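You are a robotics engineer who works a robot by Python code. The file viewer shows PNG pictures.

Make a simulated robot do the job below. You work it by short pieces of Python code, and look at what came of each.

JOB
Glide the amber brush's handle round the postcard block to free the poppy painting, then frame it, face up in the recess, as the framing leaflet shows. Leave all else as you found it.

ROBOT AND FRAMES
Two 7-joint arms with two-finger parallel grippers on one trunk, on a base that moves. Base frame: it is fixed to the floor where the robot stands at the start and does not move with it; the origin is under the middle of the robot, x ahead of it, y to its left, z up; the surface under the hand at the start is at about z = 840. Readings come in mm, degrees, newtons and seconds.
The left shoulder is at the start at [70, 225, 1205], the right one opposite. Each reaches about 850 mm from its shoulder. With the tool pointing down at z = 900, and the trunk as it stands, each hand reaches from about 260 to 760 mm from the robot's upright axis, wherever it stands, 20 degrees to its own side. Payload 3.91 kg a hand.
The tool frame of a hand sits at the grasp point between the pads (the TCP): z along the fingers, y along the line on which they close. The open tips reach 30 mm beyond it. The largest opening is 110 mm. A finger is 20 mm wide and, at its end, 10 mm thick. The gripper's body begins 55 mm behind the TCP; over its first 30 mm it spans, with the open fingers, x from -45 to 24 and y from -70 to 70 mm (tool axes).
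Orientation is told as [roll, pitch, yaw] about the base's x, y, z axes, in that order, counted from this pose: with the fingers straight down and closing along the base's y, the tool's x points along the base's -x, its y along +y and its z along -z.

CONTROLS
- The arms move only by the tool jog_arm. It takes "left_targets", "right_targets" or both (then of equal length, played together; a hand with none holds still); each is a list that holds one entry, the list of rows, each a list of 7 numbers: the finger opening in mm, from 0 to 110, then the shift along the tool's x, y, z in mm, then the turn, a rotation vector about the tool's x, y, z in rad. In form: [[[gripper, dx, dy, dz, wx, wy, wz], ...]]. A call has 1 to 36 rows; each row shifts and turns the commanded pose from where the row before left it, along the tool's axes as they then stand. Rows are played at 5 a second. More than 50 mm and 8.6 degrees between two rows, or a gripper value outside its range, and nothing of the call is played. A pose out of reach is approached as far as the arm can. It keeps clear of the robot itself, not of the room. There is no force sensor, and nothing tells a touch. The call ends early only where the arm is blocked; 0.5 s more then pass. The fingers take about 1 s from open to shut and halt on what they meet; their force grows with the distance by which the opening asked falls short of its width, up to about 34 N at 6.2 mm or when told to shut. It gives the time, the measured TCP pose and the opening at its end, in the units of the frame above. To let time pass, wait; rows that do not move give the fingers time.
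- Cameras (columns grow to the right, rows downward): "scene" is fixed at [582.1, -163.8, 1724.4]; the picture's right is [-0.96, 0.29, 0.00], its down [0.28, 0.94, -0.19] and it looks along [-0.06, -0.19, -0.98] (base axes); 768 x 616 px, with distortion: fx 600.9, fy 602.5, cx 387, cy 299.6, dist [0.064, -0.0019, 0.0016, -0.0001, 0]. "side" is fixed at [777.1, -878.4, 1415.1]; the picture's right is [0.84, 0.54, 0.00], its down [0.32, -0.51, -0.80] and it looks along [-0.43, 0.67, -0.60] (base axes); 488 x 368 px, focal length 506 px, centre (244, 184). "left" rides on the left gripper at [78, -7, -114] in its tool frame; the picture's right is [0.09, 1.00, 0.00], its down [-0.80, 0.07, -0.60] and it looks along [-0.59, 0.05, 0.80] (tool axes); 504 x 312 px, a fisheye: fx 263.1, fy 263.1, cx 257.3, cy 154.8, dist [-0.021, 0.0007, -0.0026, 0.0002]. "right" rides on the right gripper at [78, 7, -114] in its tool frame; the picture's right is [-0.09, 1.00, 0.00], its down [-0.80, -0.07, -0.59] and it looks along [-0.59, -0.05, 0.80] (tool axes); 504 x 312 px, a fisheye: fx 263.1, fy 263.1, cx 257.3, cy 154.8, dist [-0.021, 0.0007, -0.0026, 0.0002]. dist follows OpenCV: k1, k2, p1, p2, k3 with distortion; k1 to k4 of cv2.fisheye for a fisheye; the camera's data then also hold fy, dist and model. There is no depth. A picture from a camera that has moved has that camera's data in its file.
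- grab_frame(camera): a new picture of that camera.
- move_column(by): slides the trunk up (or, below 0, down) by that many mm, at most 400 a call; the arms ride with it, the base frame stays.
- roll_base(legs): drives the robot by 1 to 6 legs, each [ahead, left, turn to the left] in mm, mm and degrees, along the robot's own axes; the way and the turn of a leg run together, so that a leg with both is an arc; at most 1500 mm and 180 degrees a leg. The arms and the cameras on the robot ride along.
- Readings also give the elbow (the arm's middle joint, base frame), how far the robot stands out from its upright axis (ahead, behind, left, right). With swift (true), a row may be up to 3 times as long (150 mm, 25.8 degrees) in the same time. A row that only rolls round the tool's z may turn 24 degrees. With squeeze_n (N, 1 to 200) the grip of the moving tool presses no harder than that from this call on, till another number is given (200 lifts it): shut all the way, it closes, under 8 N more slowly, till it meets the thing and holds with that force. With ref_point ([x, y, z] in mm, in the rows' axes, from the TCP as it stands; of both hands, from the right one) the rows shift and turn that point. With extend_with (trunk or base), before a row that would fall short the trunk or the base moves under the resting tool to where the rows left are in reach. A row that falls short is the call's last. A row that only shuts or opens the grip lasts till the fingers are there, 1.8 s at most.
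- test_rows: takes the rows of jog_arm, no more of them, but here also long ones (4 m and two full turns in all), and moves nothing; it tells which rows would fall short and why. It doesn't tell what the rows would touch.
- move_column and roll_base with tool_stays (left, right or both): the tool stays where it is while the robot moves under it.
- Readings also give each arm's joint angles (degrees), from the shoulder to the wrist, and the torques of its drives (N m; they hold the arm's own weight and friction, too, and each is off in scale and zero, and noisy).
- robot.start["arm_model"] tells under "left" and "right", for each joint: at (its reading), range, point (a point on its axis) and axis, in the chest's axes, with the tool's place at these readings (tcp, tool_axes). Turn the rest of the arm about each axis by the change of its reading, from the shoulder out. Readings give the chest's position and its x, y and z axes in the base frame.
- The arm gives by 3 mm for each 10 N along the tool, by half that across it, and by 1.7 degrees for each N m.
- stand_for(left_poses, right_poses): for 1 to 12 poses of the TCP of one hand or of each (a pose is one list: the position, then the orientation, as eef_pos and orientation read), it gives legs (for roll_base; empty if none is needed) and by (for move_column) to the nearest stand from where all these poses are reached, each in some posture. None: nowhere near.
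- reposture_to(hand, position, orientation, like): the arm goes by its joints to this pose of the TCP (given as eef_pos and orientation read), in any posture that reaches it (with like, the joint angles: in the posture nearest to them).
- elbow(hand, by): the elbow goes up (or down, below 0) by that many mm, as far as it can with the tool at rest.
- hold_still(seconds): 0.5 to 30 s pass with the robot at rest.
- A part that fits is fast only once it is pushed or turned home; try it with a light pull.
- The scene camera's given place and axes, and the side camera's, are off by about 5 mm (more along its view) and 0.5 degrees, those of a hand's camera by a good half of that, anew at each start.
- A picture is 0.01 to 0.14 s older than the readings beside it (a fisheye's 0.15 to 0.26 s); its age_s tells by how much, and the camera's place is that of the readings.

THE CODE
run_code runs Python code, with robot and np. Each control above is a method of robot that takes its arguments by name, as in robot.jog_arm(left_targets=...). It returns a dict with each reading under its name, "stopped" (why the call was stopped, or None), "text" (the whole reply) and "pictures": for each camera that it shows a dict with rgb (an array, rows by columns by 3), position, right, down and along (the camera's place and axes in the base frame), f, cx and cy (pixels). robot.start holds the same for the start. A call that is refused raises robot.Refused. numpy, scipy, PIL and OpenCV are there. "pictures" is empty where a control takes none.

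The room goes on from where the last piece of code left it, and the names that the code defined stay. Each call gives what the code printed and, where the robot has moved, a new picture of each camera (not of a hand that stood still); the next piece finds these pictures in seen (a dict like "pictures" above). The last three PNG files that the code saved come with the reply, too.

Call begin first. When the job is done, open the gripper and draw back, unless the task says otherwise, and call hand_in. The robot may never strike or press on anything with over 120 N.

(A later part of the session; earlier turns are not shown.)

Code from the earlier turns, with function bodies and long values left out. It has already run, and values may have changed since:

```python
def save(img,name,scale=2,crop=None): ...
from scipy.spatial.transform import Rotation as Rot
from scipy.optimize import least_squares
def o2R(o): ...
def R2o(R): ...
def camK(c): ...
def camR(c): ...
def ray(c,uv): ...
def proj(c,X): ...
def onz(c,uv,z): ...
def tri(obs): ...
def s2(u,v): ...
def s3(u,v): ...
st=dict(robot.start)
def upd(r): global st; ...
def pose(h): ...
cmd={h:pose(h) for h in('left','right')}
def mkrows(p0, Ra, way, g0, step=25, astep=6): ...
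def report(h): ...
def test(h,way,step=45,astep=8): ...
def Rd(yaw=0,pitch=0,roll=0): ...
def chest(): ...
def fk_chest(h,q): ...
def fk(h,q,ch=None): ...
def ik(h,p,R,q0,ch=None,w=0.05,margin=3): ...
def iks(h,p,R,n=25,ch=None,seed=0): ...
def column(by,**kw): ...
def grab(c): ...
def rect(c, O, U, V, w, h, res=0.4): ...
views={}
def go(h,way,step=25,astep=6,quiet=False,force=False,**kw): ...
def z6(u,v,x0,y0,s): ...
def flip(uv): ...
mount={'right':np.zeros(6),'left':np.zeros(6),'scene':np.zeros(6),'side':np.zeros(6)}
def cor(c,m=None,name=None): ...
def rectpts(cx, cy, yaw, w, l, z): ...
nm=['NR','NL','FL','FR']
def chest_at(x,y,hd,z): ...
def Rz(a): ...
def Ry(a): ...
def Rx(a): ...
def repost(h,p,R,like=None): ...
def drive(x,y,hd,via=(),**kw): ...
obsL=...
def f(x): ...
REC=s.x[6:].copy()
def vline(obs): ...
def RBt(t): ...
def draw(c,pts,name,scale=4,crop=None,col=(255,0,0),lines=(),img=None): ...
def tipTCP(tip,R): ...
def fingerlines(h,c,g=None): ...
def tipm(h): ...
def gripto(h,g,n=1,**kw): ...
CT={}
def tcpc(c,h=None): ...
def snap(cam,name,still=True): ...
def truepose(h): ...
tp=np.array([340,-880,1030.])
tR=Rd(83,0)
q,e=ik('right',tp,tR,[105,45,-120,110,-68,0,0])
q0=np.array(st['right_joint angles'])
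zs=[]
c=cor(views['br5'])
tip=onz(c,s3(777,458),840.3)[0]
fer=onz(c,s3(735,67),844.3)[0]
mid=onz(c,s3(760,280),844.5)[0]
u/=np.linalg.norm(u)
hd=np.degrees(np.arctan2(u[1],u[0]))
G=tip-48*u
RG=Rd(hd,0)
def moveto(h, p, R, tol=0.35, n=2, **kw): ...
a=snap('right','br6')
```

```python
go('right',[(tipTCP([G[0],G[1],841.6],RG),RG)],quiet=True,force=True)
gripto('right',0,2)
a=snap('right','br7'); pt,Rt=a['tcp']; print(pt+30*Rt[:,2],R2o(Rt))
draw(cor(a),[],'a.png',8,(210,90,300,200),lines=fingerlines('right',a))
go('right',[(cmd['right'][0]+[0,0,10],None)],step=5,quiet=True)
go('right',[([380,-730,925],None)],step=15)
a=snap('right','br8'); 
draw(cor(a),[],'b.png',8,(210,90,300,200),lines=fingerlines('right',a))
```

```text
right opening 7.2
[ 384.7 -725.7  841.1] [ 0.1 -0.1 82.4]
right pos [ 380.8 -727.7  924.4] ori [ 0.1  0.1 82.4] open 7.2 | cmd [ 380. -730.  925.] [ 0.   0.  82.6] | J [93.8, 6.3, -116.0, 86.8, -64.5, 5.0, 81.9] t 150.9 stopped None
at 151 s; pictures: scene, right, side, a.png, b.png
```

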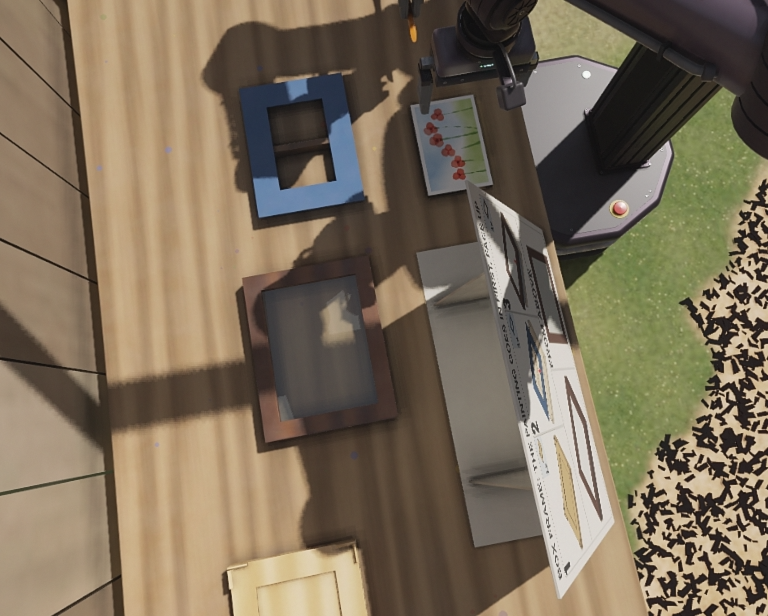

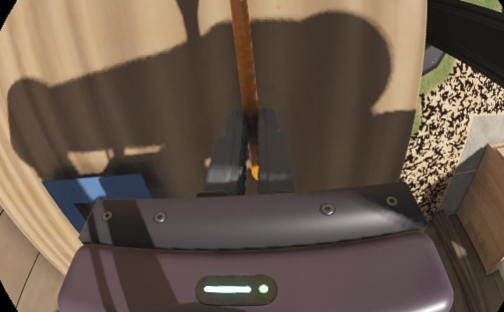

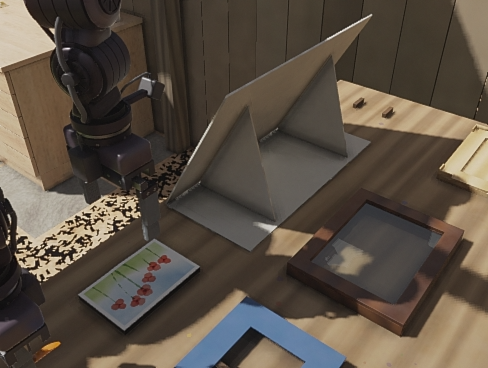

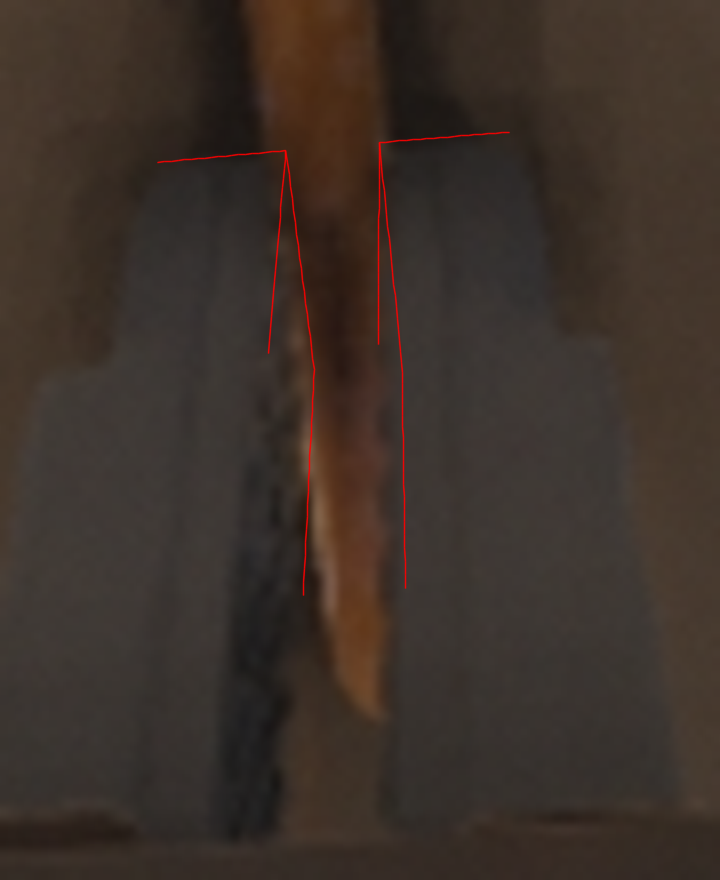

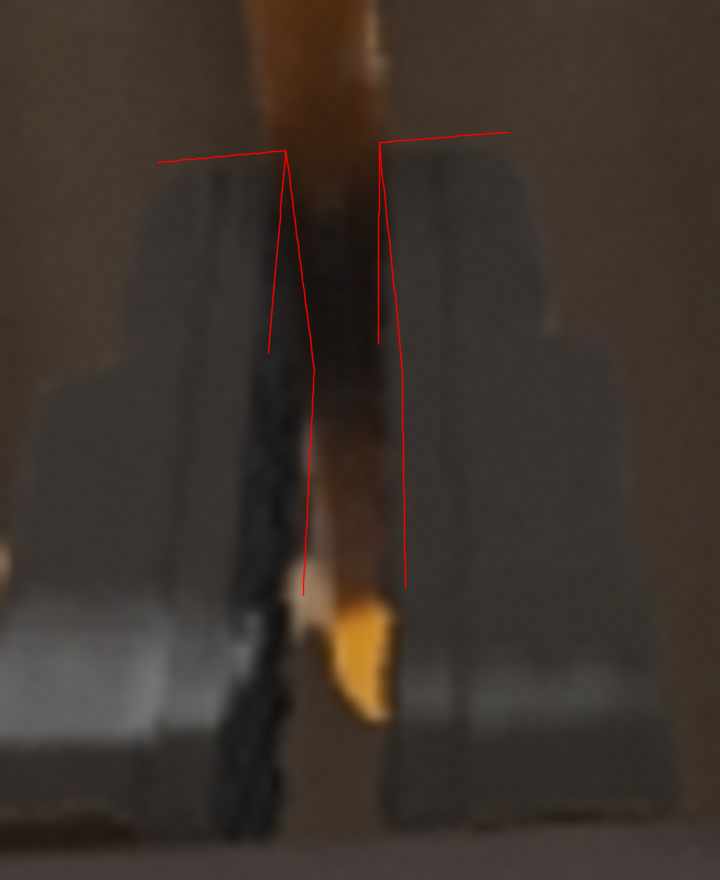

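```python
from scipy.ndimage import map_coordinates, gaussian_filter
def feat_lum(img): return img.astype(float).min(axis=2)
def edgepts(c,A,B,inside,feat,n=24,rng=4,sign=1,t0=.08,t1=.92,minc=6):
    # returns image points of strongest inside->outside drop near segment AB
    F=feat(c['rgb']); ts=np.linspace(t0,t1,n); X=A+ts[:,None]*(B-A)
    uv=proj(c,X); d=proj(c,X+(B-A)*0.01)-uv; d/=np.linalg.norm(d,axis=1)[:,None]; nr=np.c_[-d[:,1],d[:,0]]
    ui=proj(c,X+0.05*(inside-X))-uv; nr*=-np.sign((ui*nr).sum(1))[:,None]
    s=np.arange(-rng,rng+.01,.25); out=[]
    H,W=F.shape
    for i in range(n):
        if not(rng+1<uv[i,0]<W-rng-2 and rng+1<uv[i,1]<H-rng-2): continue
        prof=0
        for k in(-1,0,1):
            q=uv[i]+s[:,None]*nr[i]+k*d[i]; prof=prof+map_coordinates(F,[q[:,1],q[:,0]],order=3,prefilter=False)/3
        g=-sign*np.gradient(prof,.25); j=np.argmax(g)
        if j in(0,len(s)-1) or g[j]<minc: continue
        o=s[j]+.25*.5*(g[j-1]-g[j+1])/(g[j-1]-2*g[j]+g[j+1]-1e-9)
        out.append(uv[i]+o*nr[i])
    return np.array(out).reshape(-1,2)
def edgeres(c,A,B,pts):
    if len(pts)==0: return np.zeros(0)
    n=np.cross(A-c['position'],B-c['position']); n/=np.linalg.norm(n); return ray(c,pts)@n*c['f']
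def fitrect(cs,x0,free=(0,1,2),feat=feat_lum,sign=1,rngs=(6,3,2),edges=(0,1,2,3),show=None,minc=6):
    x=np.array(x0,float); free=list(free)
    for rng in rngs:
        C=rectpts(*x); E=[]
        for c in cs:
            for i in edges: E.append((c,i,edgepts(c,C[i],C[(i+1)%4],C.mean(0),feat,rng=rng,sign=sign,minc=minc)))
        def f(y):
            xx=x.copy(); xx[free]=y; C=rectpts(*xx)
            return np.concatenate([edgeres(c,C[i],C[(i+1)%4],p) for c,i,p in E])
        s=least_squares(f,x[free],loss='cauchy',f_scale=.5); x[free]=s.x
    print('fit',np.round(x,2).tolist(),'n',[len(e[2]) for e in E],'med',round(float(np.median(abs(s.fun))),2))
    if show:
        C=rectpts(*x); draw(cs[0],[],show,3,lines=[np.r_[C,C[:1]]])
    return x
go('right',[([330,-900,960],None)])
go('left',[([365,-500,985],Rd(-96,0))]); snap('left','lb1')
go('left',[([360,-545,975],Rd(-186,0))],astep=8); snap('left','lb2')
go('left',[([365,-570,975],Rd(84,0))],astep=8); snap('left','lb3')
for k in('lb1','lb2','lb3'): fitrect([cor(views[k])],[371.8,-527,-6,100,150,852.5],show=k+'.png')
for k in('c1','c2','c3','blk1'): fitrect([cor(views[k])],[371.8,-527,-6,100,150,852.5])
```

```text
right pos [ 329.6 -899.6  960.3] ori [ 0.1  0.  82.4] open 7.2 | cmd [ 330. -900.  960.] [ 0.   0.  82.6] | J [103.9, 39.1, -121.9, 112.5, -64.7, 1.4, 71.8] t 153.9 stopped None
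left pos [ 365.  -501.6  985.1] ori [  0.4   0.1 -96.2] open 110.1 | cmd [ 365. -500.  985.] [  0.   0. -96.] | J [110.1, 52.8, -124.5, 117.9, -68.2, 1.8, 62.2] t 155.2 stopped None
left pos [ 359.1 -546.8  975.6] ori [  0.    0.  174.1] open 110.1 | cmd [ 360. -545.  975.] [  0.   0. 174.] | J [111.4, 42.8, -127.3, 117.4, -63.1, 3.6, -19.1] t 158.6 stopped None
left pos [ 365.4 -571.6  975.2] ori [ 0.  -0.3 83.9] open 110.1 | cmd [ 365. -570.  975.] [ 0.  0. 84.] | J [111.5, 36.7, -127.8, 115.0, -61.1, 5.3, -105.5] t 161.9 stopped None
fit [371.63, -527.49, -6.36, 100.0, 150.0, 852.5] n [24, 24, 24, 24] med 0.13
fit [371.31, -526.86, -6.22, 100.0, 150.0, 852.5] n [24, 24, 24, 24] med 0.11
fit [373.4, -525.68, -6.44, 100.0, 150.0, 852.5] n [24, 24, 24, 24] med 0.13
fit [372.78, -526.69, -6.25, 100.0, 150.0, 852.5] n [15, 21, 23, 20] med 0.36
fit [371.54, -528.16, -6.21, 100.0, 150.0, 852.5] n [24, 24, 24, 24] med 0.49
fit [371.56, -526.7, -6.22, 100.0, 150.0, 852.5] n [24, 24, 24, 24] med 0.49
fit [372.08, -528.02, -5.91, 100.0, 150.0, 852.5] n [24, 17, 20, 24] med 0.29
at 162 s; pictures: scene, right, left, side, lb1.png, lb2.png, lb3.png
```

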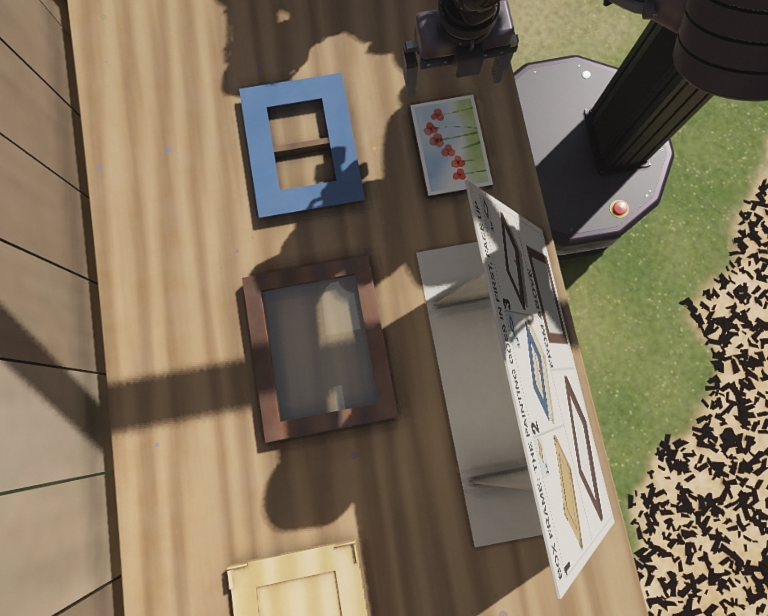

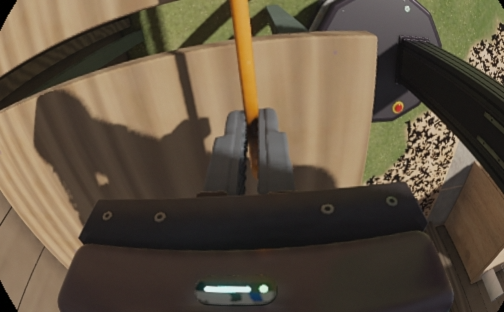

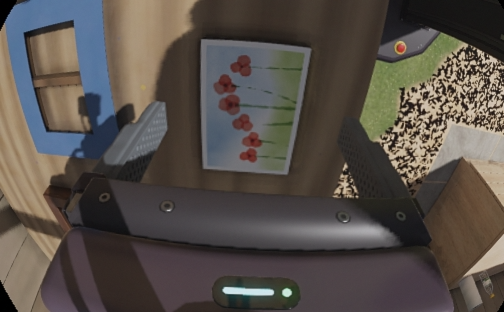

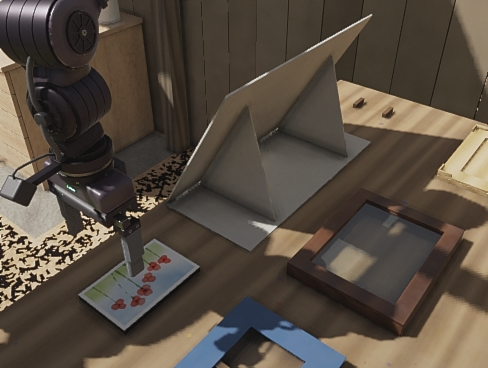

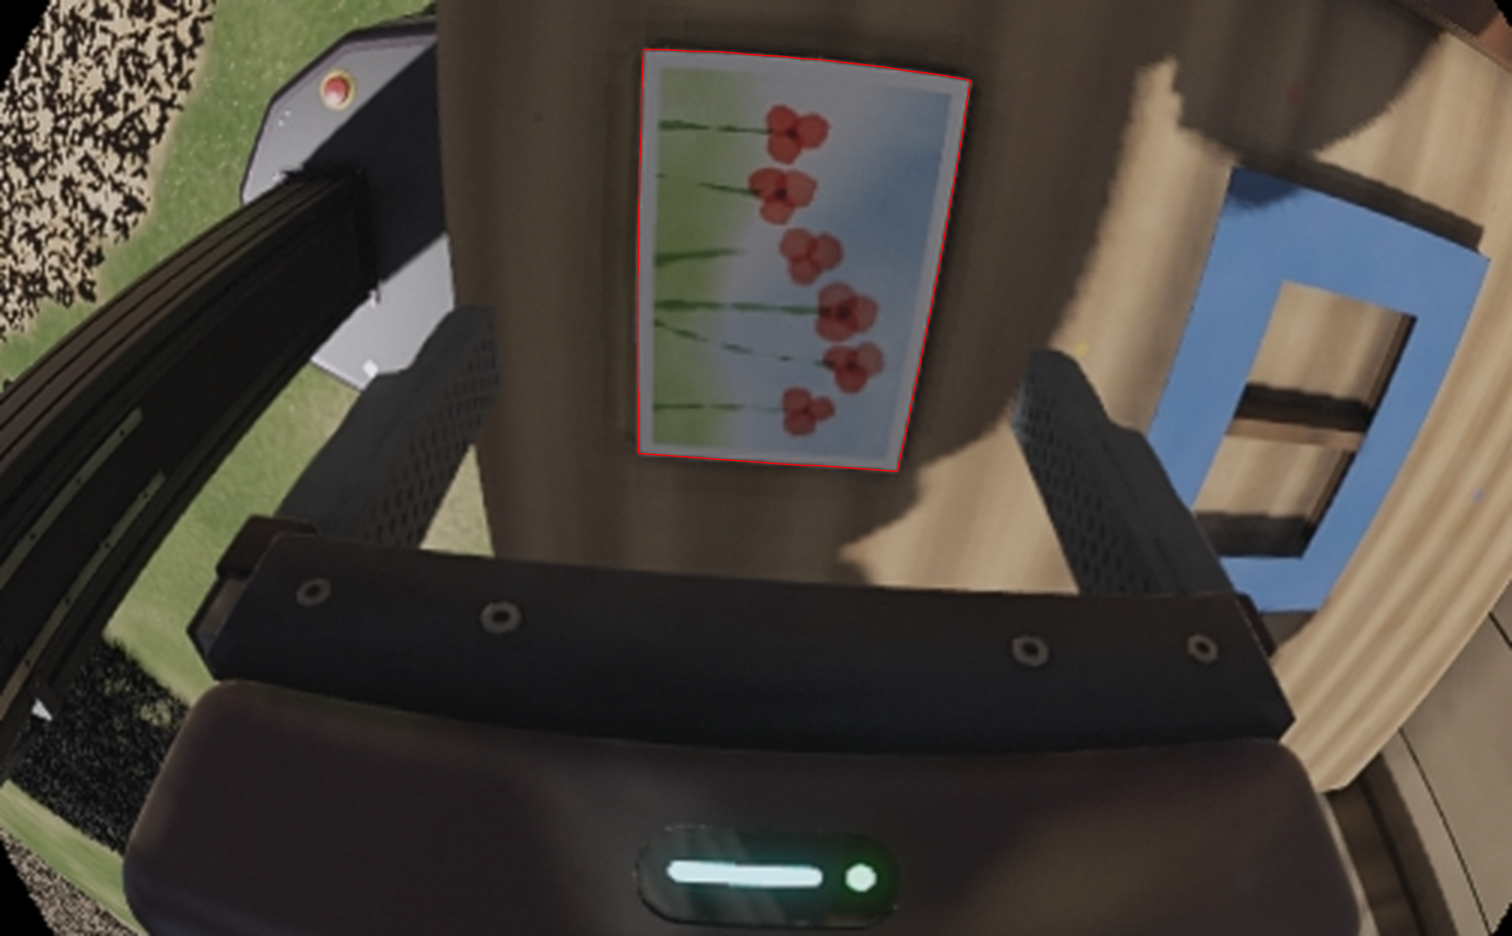

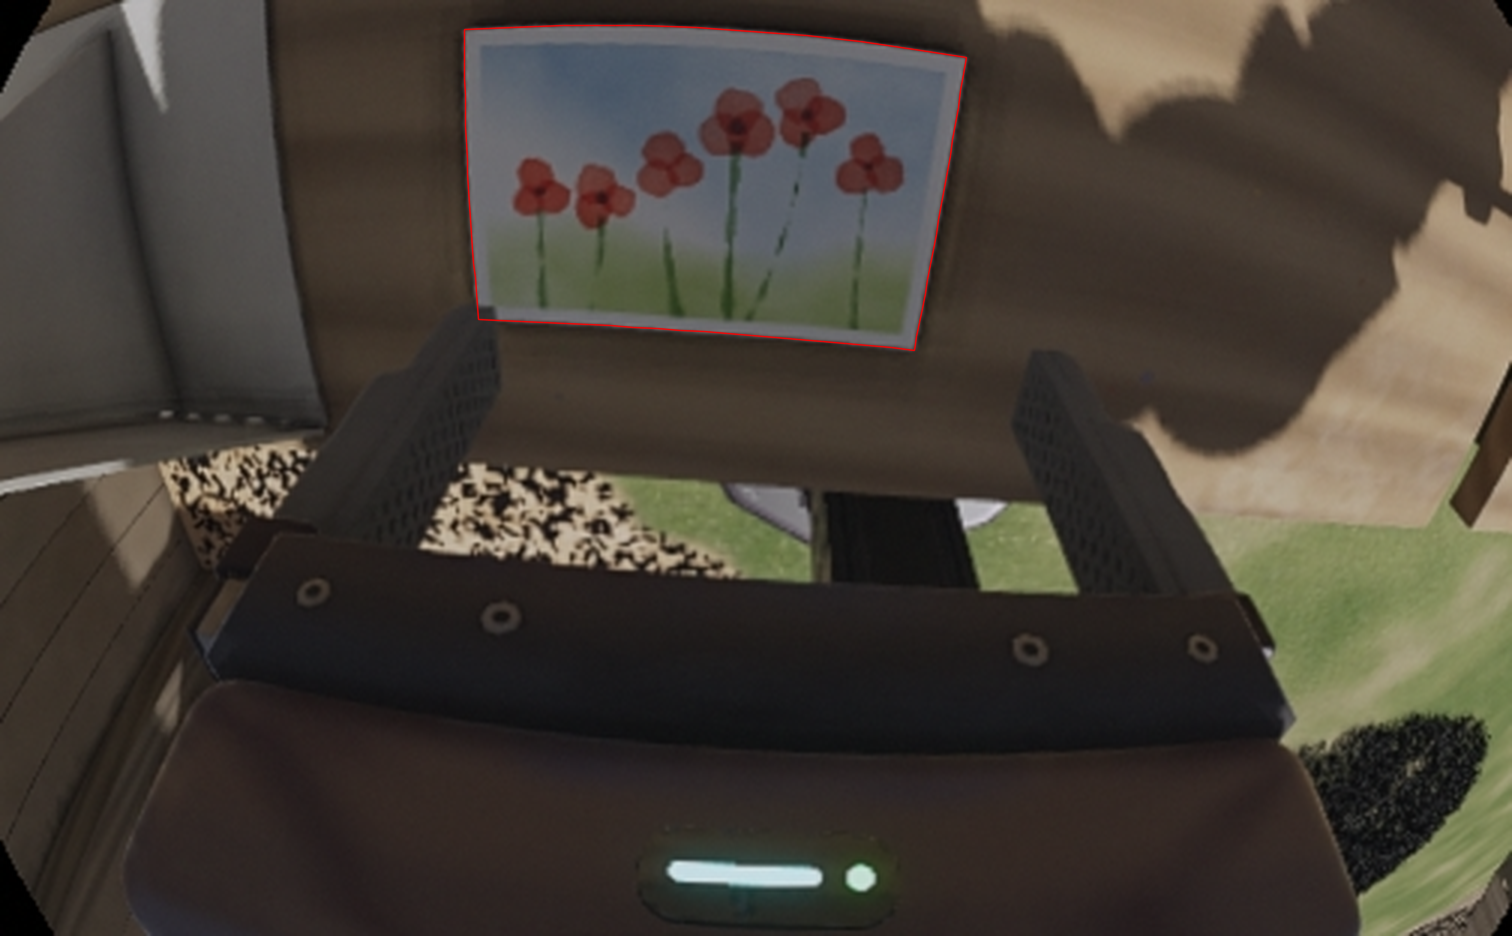

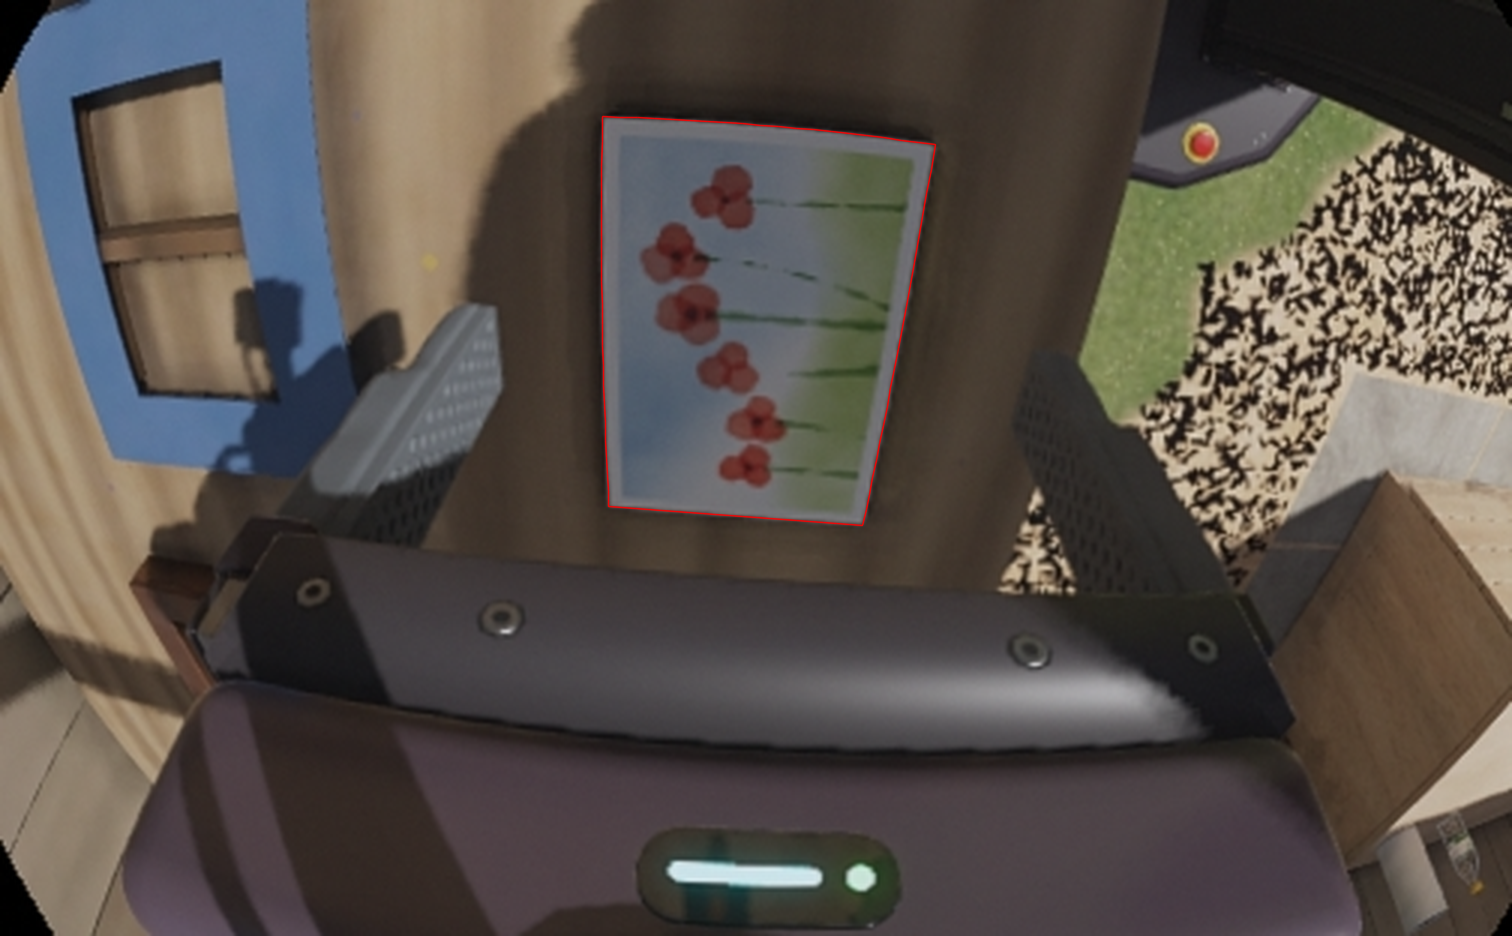

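```python
names=['lb1','lb2','lb3','c1','c2','c3','blk1','blk2','blk3','blk4']
x=np.r_[mount['right'],mount['left'],372,-527,-6.25,852.6,0,0]
for it in range(2):
    E=[]; C=rectpts(x[12],x[13],x[14],100,150,x[15])
    for k in names:
        v=views[k]; c=cor(v,x[:6] if v['hand']=='right' else x[6:12])
        for i in range(4):
            segs=[(.05,.28),(.72,.95)] if i==0 else [(.08,.92)]
            for t0,t1 in segs:
                E.append((k,i,edgepts(c,C[i],C[(i+1)%4],C.mean(0),feat_lum,n=10 if i==0 else 20,rng=3,t0=t0,t1=t1)))
    def f(x):
        C=rectpts(x[12],x[13],x[14],100,150,x[15]); res=[]; cc={k:cor(views[k],x[:6] if views[k]['hand']=='right' else x[6:12]) for k in names}
        for k,i,p in E:
            c=cc[k]; r_=edgeres(c,C[i],C[(i+1)%4],p); res.append(r_+(x[16] if views[k]['hand']=='right' else x[17]))
        Cr=dict(zip(nm,rectpts(*x[18:24])))
        for v,o in obsL.items():
            c=cor(views[v],x[6:12])
            for k,uv in o.items(): res.append((proj(c,Cr[k])[0]-uv)*1.5)
        return np.concatenate(res+[x[:3]/3,x[3:6]/.3,x[6:9]/3,x[9:12]/.3])
    if it==0: x=np.r_[x,REC]
    s=least_squares(f,x,loss='cauchy',f_scale=.7); x=s.x; print(np.round(x,2).tolist(),np.median(abs(s.fun)))
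mount['right']=x[:6].copy(); mount['left']=x[6:12].copy(); REC=x[18:24].copy(); BLK0=np.array([x[12],x[13],x[14],100,150,x[15]])
for k in names[:7]: fitrect([cor(views[k])],BLK0)
draw(cor(views['lb3']),[],'a.png',3,lines=fingerlines('left',views['lb3'],110))
```

```text
[2.91, -1.87, -2.98, -0.25, -0.08, -0.01, 3.04, -3.02, 3.05, -0.03, 0.02, 0.41, 371.87, -526.87, -5.81, 852.24, 0.52, -0.28, 763.3, 83.98, -5.31, 105.37, 155.33, 852.43] 0.2837065518026748
[2.86, -1.91, -2.99, -0.24, -0.09, -0.01, 3.02, -3.01, 3.08, -0.03, 0.01, 0.4, 371.87, -526.87, -5.81, 852.23, 0.52, -0.29, 763.31, 83.98, -5.31, 105.36, 155.32, 852.43] 0.28391801335548694
fit [372.06, -526.77, -5.7, 100.0, 150.0, 852.23] n [24, 24, 24, 24] med 0.21
fit [371.78, -527.0, -5.57, 100.0, 150.0, 852.23] n [24, 24, 24, 24] med 0.28
fit [372.69, -526.41, -5.78, 100.0, 150.0, 852.23] n [24, 24, 24, 24] med 0.27
fit [372.05, -527.54, -5.9, 100.0, 150.0, 852.23] n [15, 21, 23, 24] med 0.38
fit [371.34, -528.55, -5.84, 100.0, 150.0, 852.23] n [24, 24, 24, 24] med 0.45
fit [371.8, -527.07, -5.93, 100.0, 150.0, 852.23] n [24, 24, 24, 24] med 0.5
fit [371.62, -527.16, -5.67, 100.0, 150.0, 852.23] n [24, 15, 20, 24] med 0.29
at 162 s; pictures: a.png
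```

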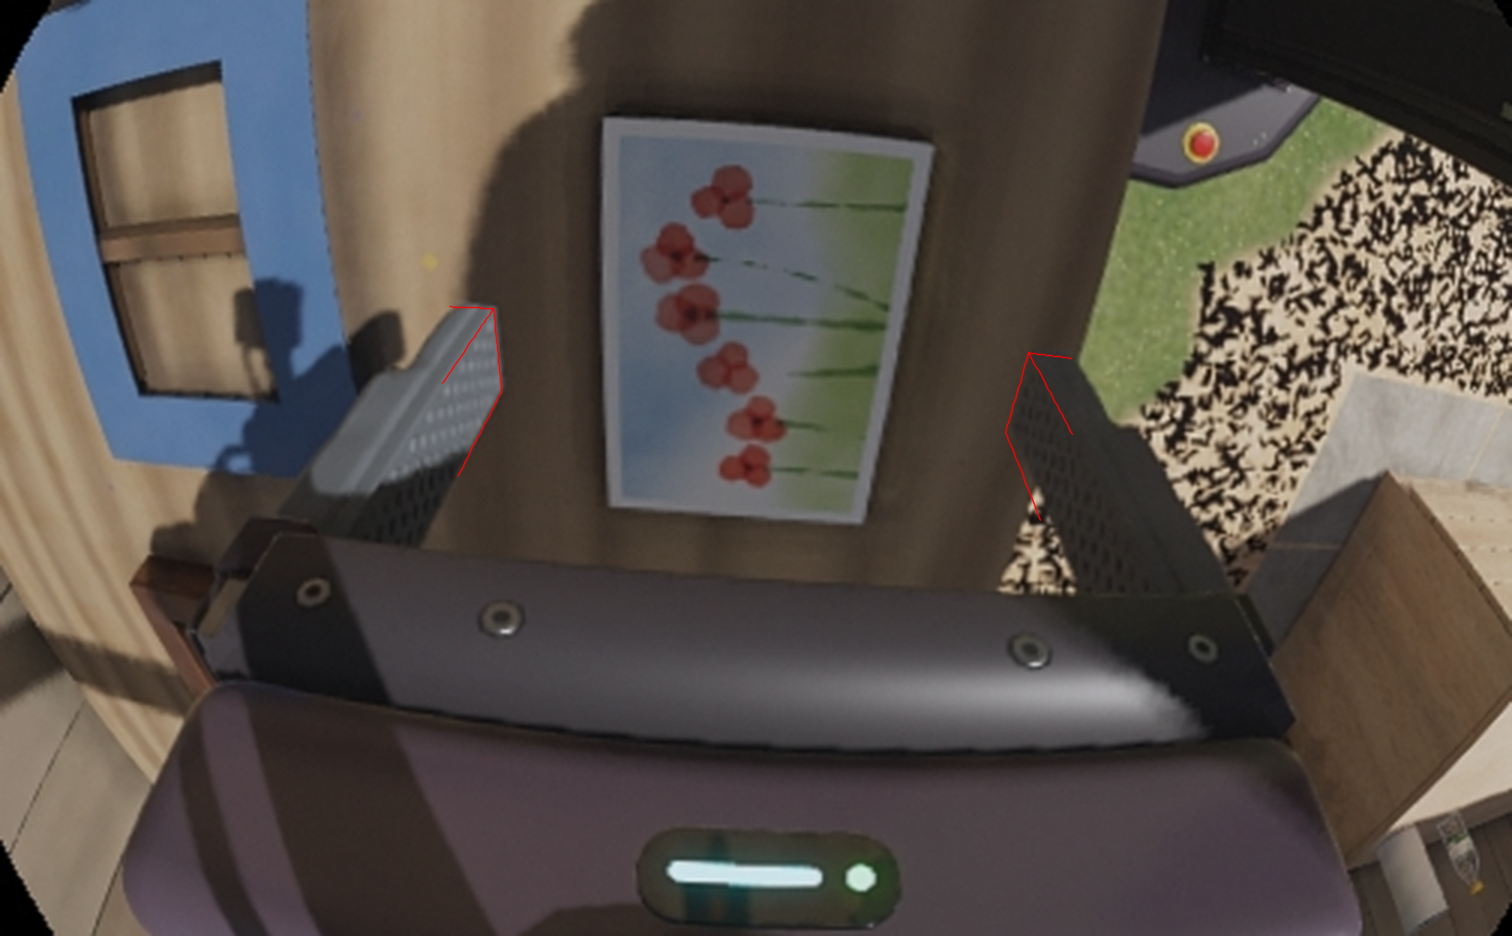

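```python
def bp(B,a,b,z=None):
    v=Rz(B[2])@np.array([a,b,0.]); return np.array([B[0]+v[0],B[1]+v[1],B[5] if z is None else z])
B=BLK0.copy(); Rg=Rd(B[2]+90,0)
moveto('left',tipTCP(bp(B,0,40,868),Rg),Rg,step=20)
moveto('left',tipTCP(bp(B,0,40,843),Rg),Rg,step=8,n=1)
gripto('left',0,2)
go('left',[(cmd['left'][0]+[0,0,10],None)],step=4)
a=snap('left','mv1'); save(a['rgb'],'a.png',2)
```

```text
left true [ 375.3 -487.7  899. ] [-0.2  0.1 84.4] err [-0.6, -0.6, 0.97] J [97.2, 51.9, -124.4, 109.2, -61.1, -5.2, -124.4]
left true [ 376.9 -484.1  874.7] [-0.2  0.  84.6] err [1.01, 2.96, 1.72] J [90.9, 51.4, -122.2, 105.4, -59.0, -7.7, -127.4]
left opening 99.5
left pos [ 375.5 -485.5  883.6] ori [ 0.   0.  84.4] open 99.5 | cmd [ 375.9 -487.1  883. ] [ 0.   0.  84.2] | J [91.9, 51.9, -121.7, 106.2, -60.4, -7.1, -126.8] t 169.2 stopped None
at 170 s; pictures: scene, left, side, a.png
```

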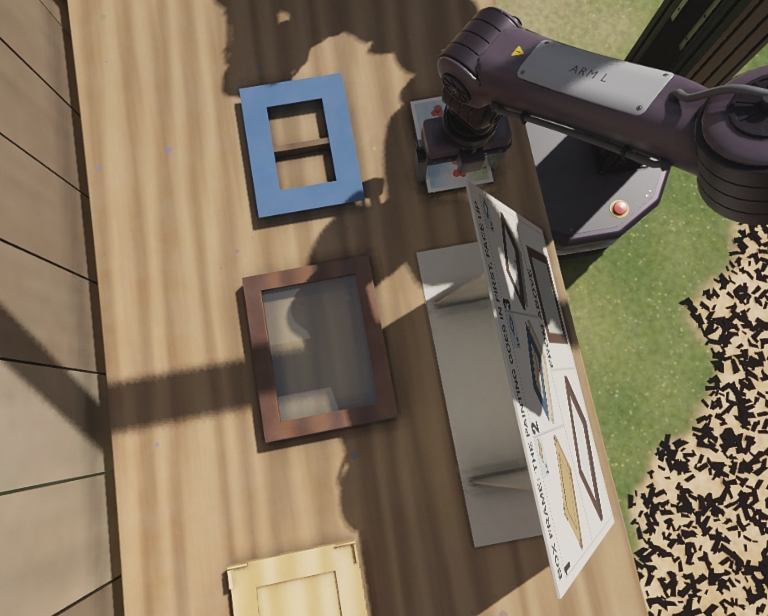

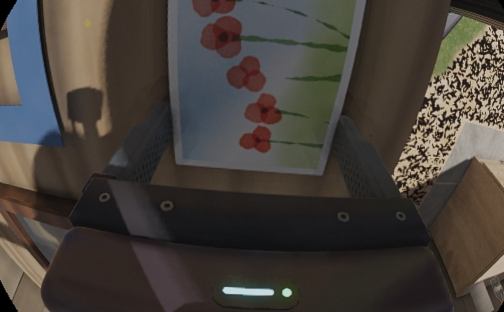

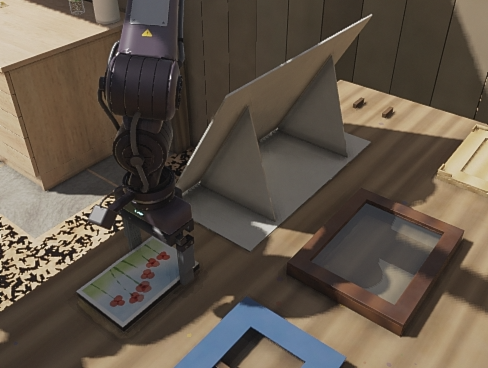

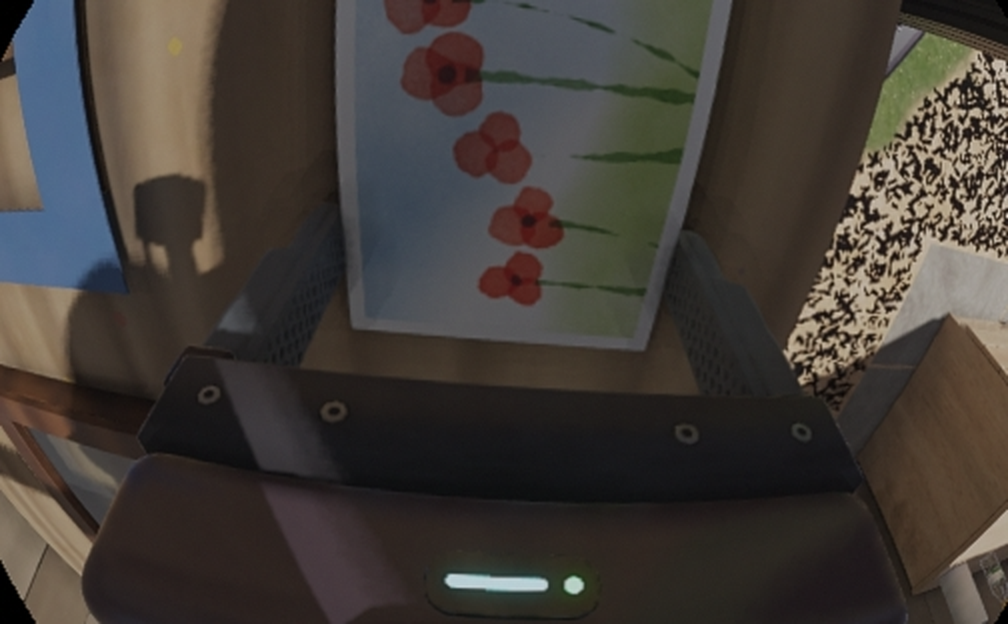

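```python
go('right',[([280,-1010,980],None)])
B=np.array([345,-740,25,100,150,852.2]); Rg=Rd(B[2]+90,0)
go('left',[(tipTCP(bp(B,0,42,856),Rg),Rg)],step=20)
for z in(848,845,843.5):
    go('left',[(tipTCP(bp(B,0,42,z),Rg),Rg)],step=4,quiet=True); pt,Rt=truepose('left'); print(z,np.round(pt+30*Rt[:,2],2).tolist())
gripto('left',110,2)
go('left',[(cmd['left'][0]+[0,0,30],None)],step=10,quiet=True)
go('left',[(bp(B,0,-30,975),None)])
a=snap('left','w1'); B=fitrect([cor(a)],B,rngs=(8,4,2),show='a.png')
```

```text
right pos [  278.8 -1007.5   980.8] ori [ 0.2  0.  82.4] open 7.2 | cmd [  280. -1010.   980.] [ 0.   0.  82.6] | J [113.4, 63.7, -128.5, 121.9, -69.9, -0.3, 55.8] t 171.6 stopped None
left pos [ 326.8 -701.2  885.7] ori [  0.   -0.2 114.8] open 99.5 | cmd [ 327.3 -701.9  886. ] [  0.   0. 115.] | J [82.4, 17.8, -108.9, 98.6, -70.1, -10.4, -68.5] t 175.2 stopped None
848 [329.27, -701.31, 848.07]
845 [327.99, -701.03, 844.8]
843.5 [326.83, -702.62, 845.21]
left opening 110.2
left pos [ 356.8 -765.7  975. ] ori [  0.    0.  115.3] open 110.2 | cmd [ 357.7 -767.2  975. ] [  0.   0. 115.] | J [97.4, 6.1, -109.6, 91.8, -70.9, 6.5, -62.6] t 180.5 stopped None
fit [347.01, -740.93, 25.49, 100.0, 150.0, 852.2] n [22, 24, 24, 24] med 0.43
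at 181 s; pictures: scene, right, left, side, a.png
```

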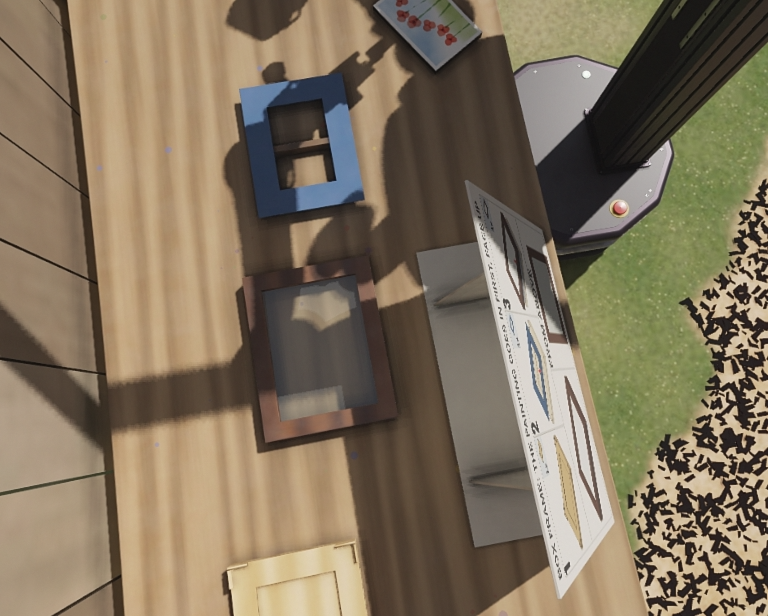

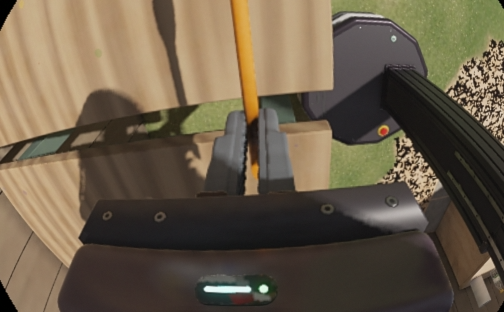

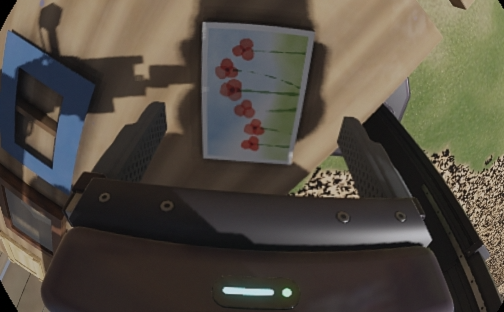

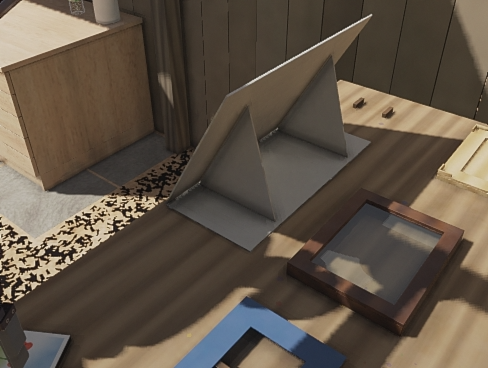

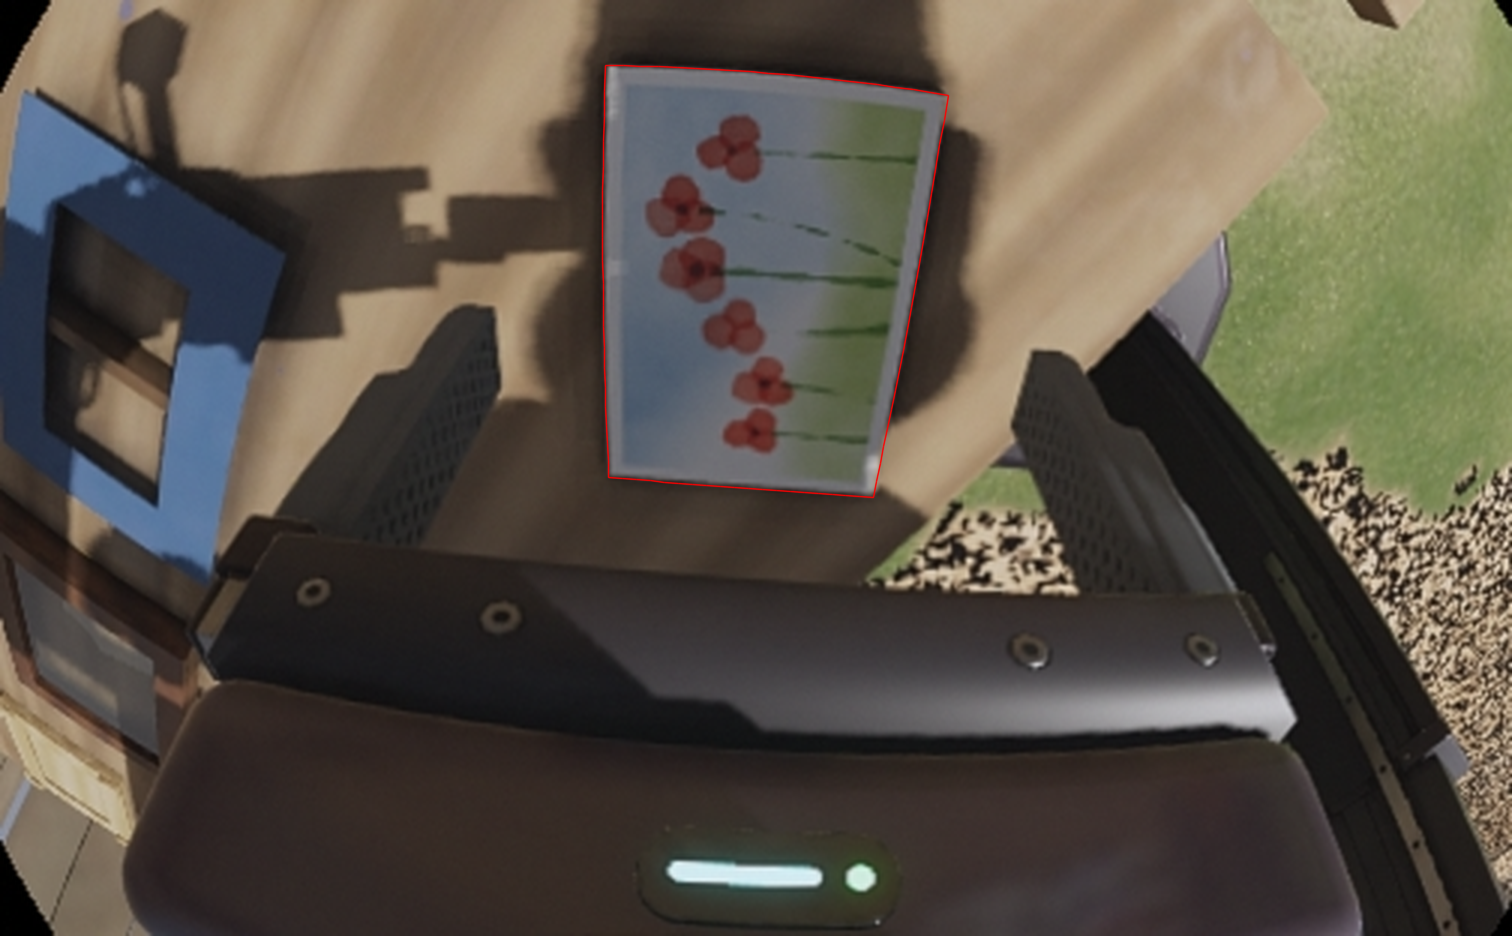

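```python
def camfrom(h,p,R,c):
    d=dict(c); d['position']=np.array(p)+R@CT[h][0]; M=CT[h][1]@R.T; d['right'],d['down'],d['along']=M; d['tcp']=(np.array(p,float),R); return d
import io,contextlib
def quietfit(*a,**k):
    with contextlib.redirect_stdout(io.StringIO()): return fitrect(*a,**k)
p0,R_=cmd['left']; p0=p0.copy()
for d in([0,0,0],[1,0,0],[2,0,0],[2,0,-1],[2,0,-2],[2,2,-2],[0,0,0],[0,0,-10],[0,0,0]):
    go('left',[(p0+d,None)],quiet=True,force=True)
    a=snap('left','t')
    b1=quietfit([cor(camfrom('left',*cmd['left'],a))],B,free=(0,1,2,5),rngs=(3,2)); b2=quietfit([cor(a)],B,free=(0,1,2,5),rngs=(3,2))
    print(d,'cam-cmd',a['tcp'][0]-cmd['left'][0],'read-cmd',pose('left')[0]-cmd['left'][0],'| blk via cmd',np.round(b1[[0,1,5,2]],2).tolist(),'via cam',np.round(b2[[0,1,5,2]],2).tolist())
```

```text
[0, 0, 0] cam-cmd [ 0.6  0.7 -0.7] read-cmd [-1.1  1.5 -0.3] | blk via cmd [345.86, -741.3, 850.72, 25.16] via cam [346.76, -740.57, 849.9, 25.39]
[1, 0, 0] cam-cmd [ 2.2 -0.  -0.7] read-cmd [ 1.1 -0.   0.7] | blk via cmd [344.66, -740.76, 851.21, 25.29] via cam [346.94, -740.67, 850.61, 25.57]
[2, 0, 0] cam-cmd [ 2.3  1.8 -1. ] read-cmd [0.5 1.1 0.5] | blk via cmd [344.07, -740.55, 850.9, 25.26] via cam [346.21, -738.74, 849.91, 25.56]
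[2, 0, -1] cam-cmd [1.4 0.3 0.2] read-cmd [-0.8  0.8 -0.4] | blk via cmd [344.87, -740.86, 850.64, 25.25] via cam [346.26, -740.45, 850.95, 25.46]
[2, 0, -2] cam-cmd [ 2.3  1.7 -0.2] read-cmd [0.7 1.1 0.8] | blk via cmd [344.44, -740.93, 850.38, 25.2] via cam [346.89, -739.22, 850.18, 25.49]
[2, 2, -2] cam-cmd [0.2 1.1 0.1] read-cmd [-0.6  1.9 -1.4] | blk via cmd [345.04, -740.92, 851.21, 25.27] via cam [345.14, -739.69, 851.51, 25.55]
[0, 0, 0] cam-cmd [1.4 1.7 0.9] read-cmd [-0.8  2.  -0.8] | blk via cmd [344.88, -741.68, 850.79, 25.21] via cam [346.33, -740.08, 851.58, 25.48]
[0, 0, -10] cam-cmd [ 2.   0.3 -0.5] read-cmd [ 0.9  1.5 -0.3] | blk via cmd [344.41, -740.7, 850.47, 25.17] via cam [346.38, -740.42, 849.89, 25.42]
[0, 0, 0] cam-cmd [ 2.7  0.1 -0.5] read-cmd [1.6 0.5 1.1] | blk via cmd [344.36, -740.98, 850.69, 25.18] via cam [347.18, -740.83, 850.21, 25.5]
at 190 s; pictures: scene, side
```

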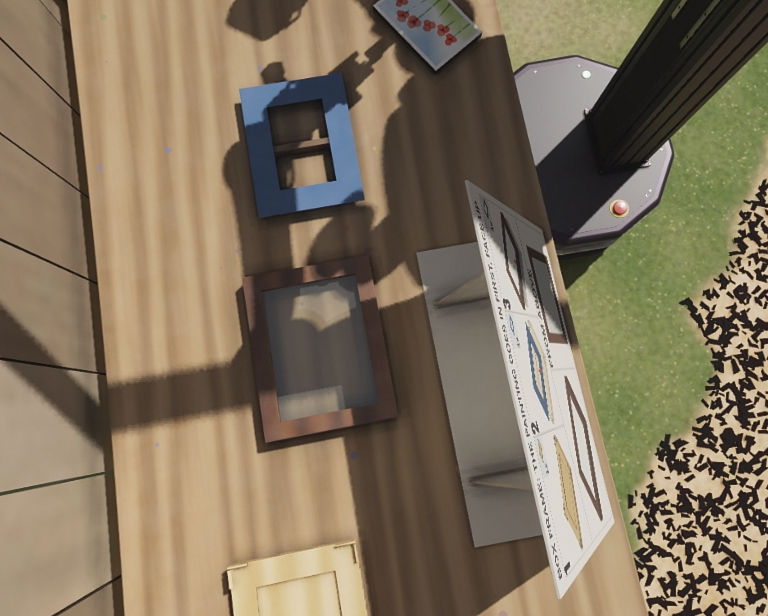

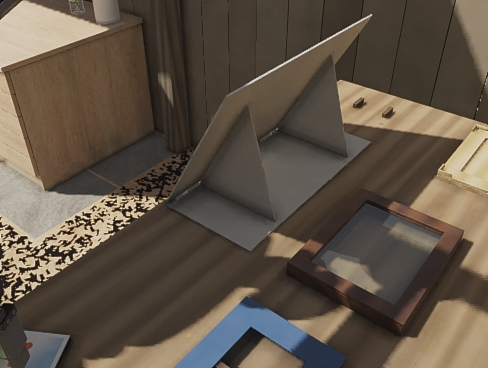

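```python
B=np.array([345.0,-740.9,25.25,100,150,852.2])
def Rhold(B,lean=35): return Rd(B[2]-90,-lean)
RH=Rhold(B)
way=[(bp(B,0,20,975),Rd(205,0)),(bp(B,0,60,960),Rd(295,0)),(tipTCP(bp(B,0,58,880),RH),RH)]
test('left',way+[(tipTCP(bp(B,0,58,847),RH),RH)])
go('left',way,astep=8)
print(st['left_elbow'])
a=snap('left','h0'); b1=fitrect([cor(camfrom('left',*cmd['left'],a))],B,rngs=(6,3,2),show='a.png')
```

```text
30 every row is in reach
left pos [ 313.5 -671.6  904.5] ori [ -0.1 -34.8 -64.7] open 110.2 | cmd [ 312.9 -672.9  904.6] [ -0.  -35.  -64.8] | J [76.7, 52.2, -117.1, 122.8, -22.0, -25.8, 79.7] t 196.3 stopped None
[238.7, -270.5, 1246.2]
fit [343.29, -739.13, 25.63, 100.0, 150.0, 852.2] n [4, 24, 24, 22] med 0.15
at 197 s; pictures: scene, left, side, a.png
```

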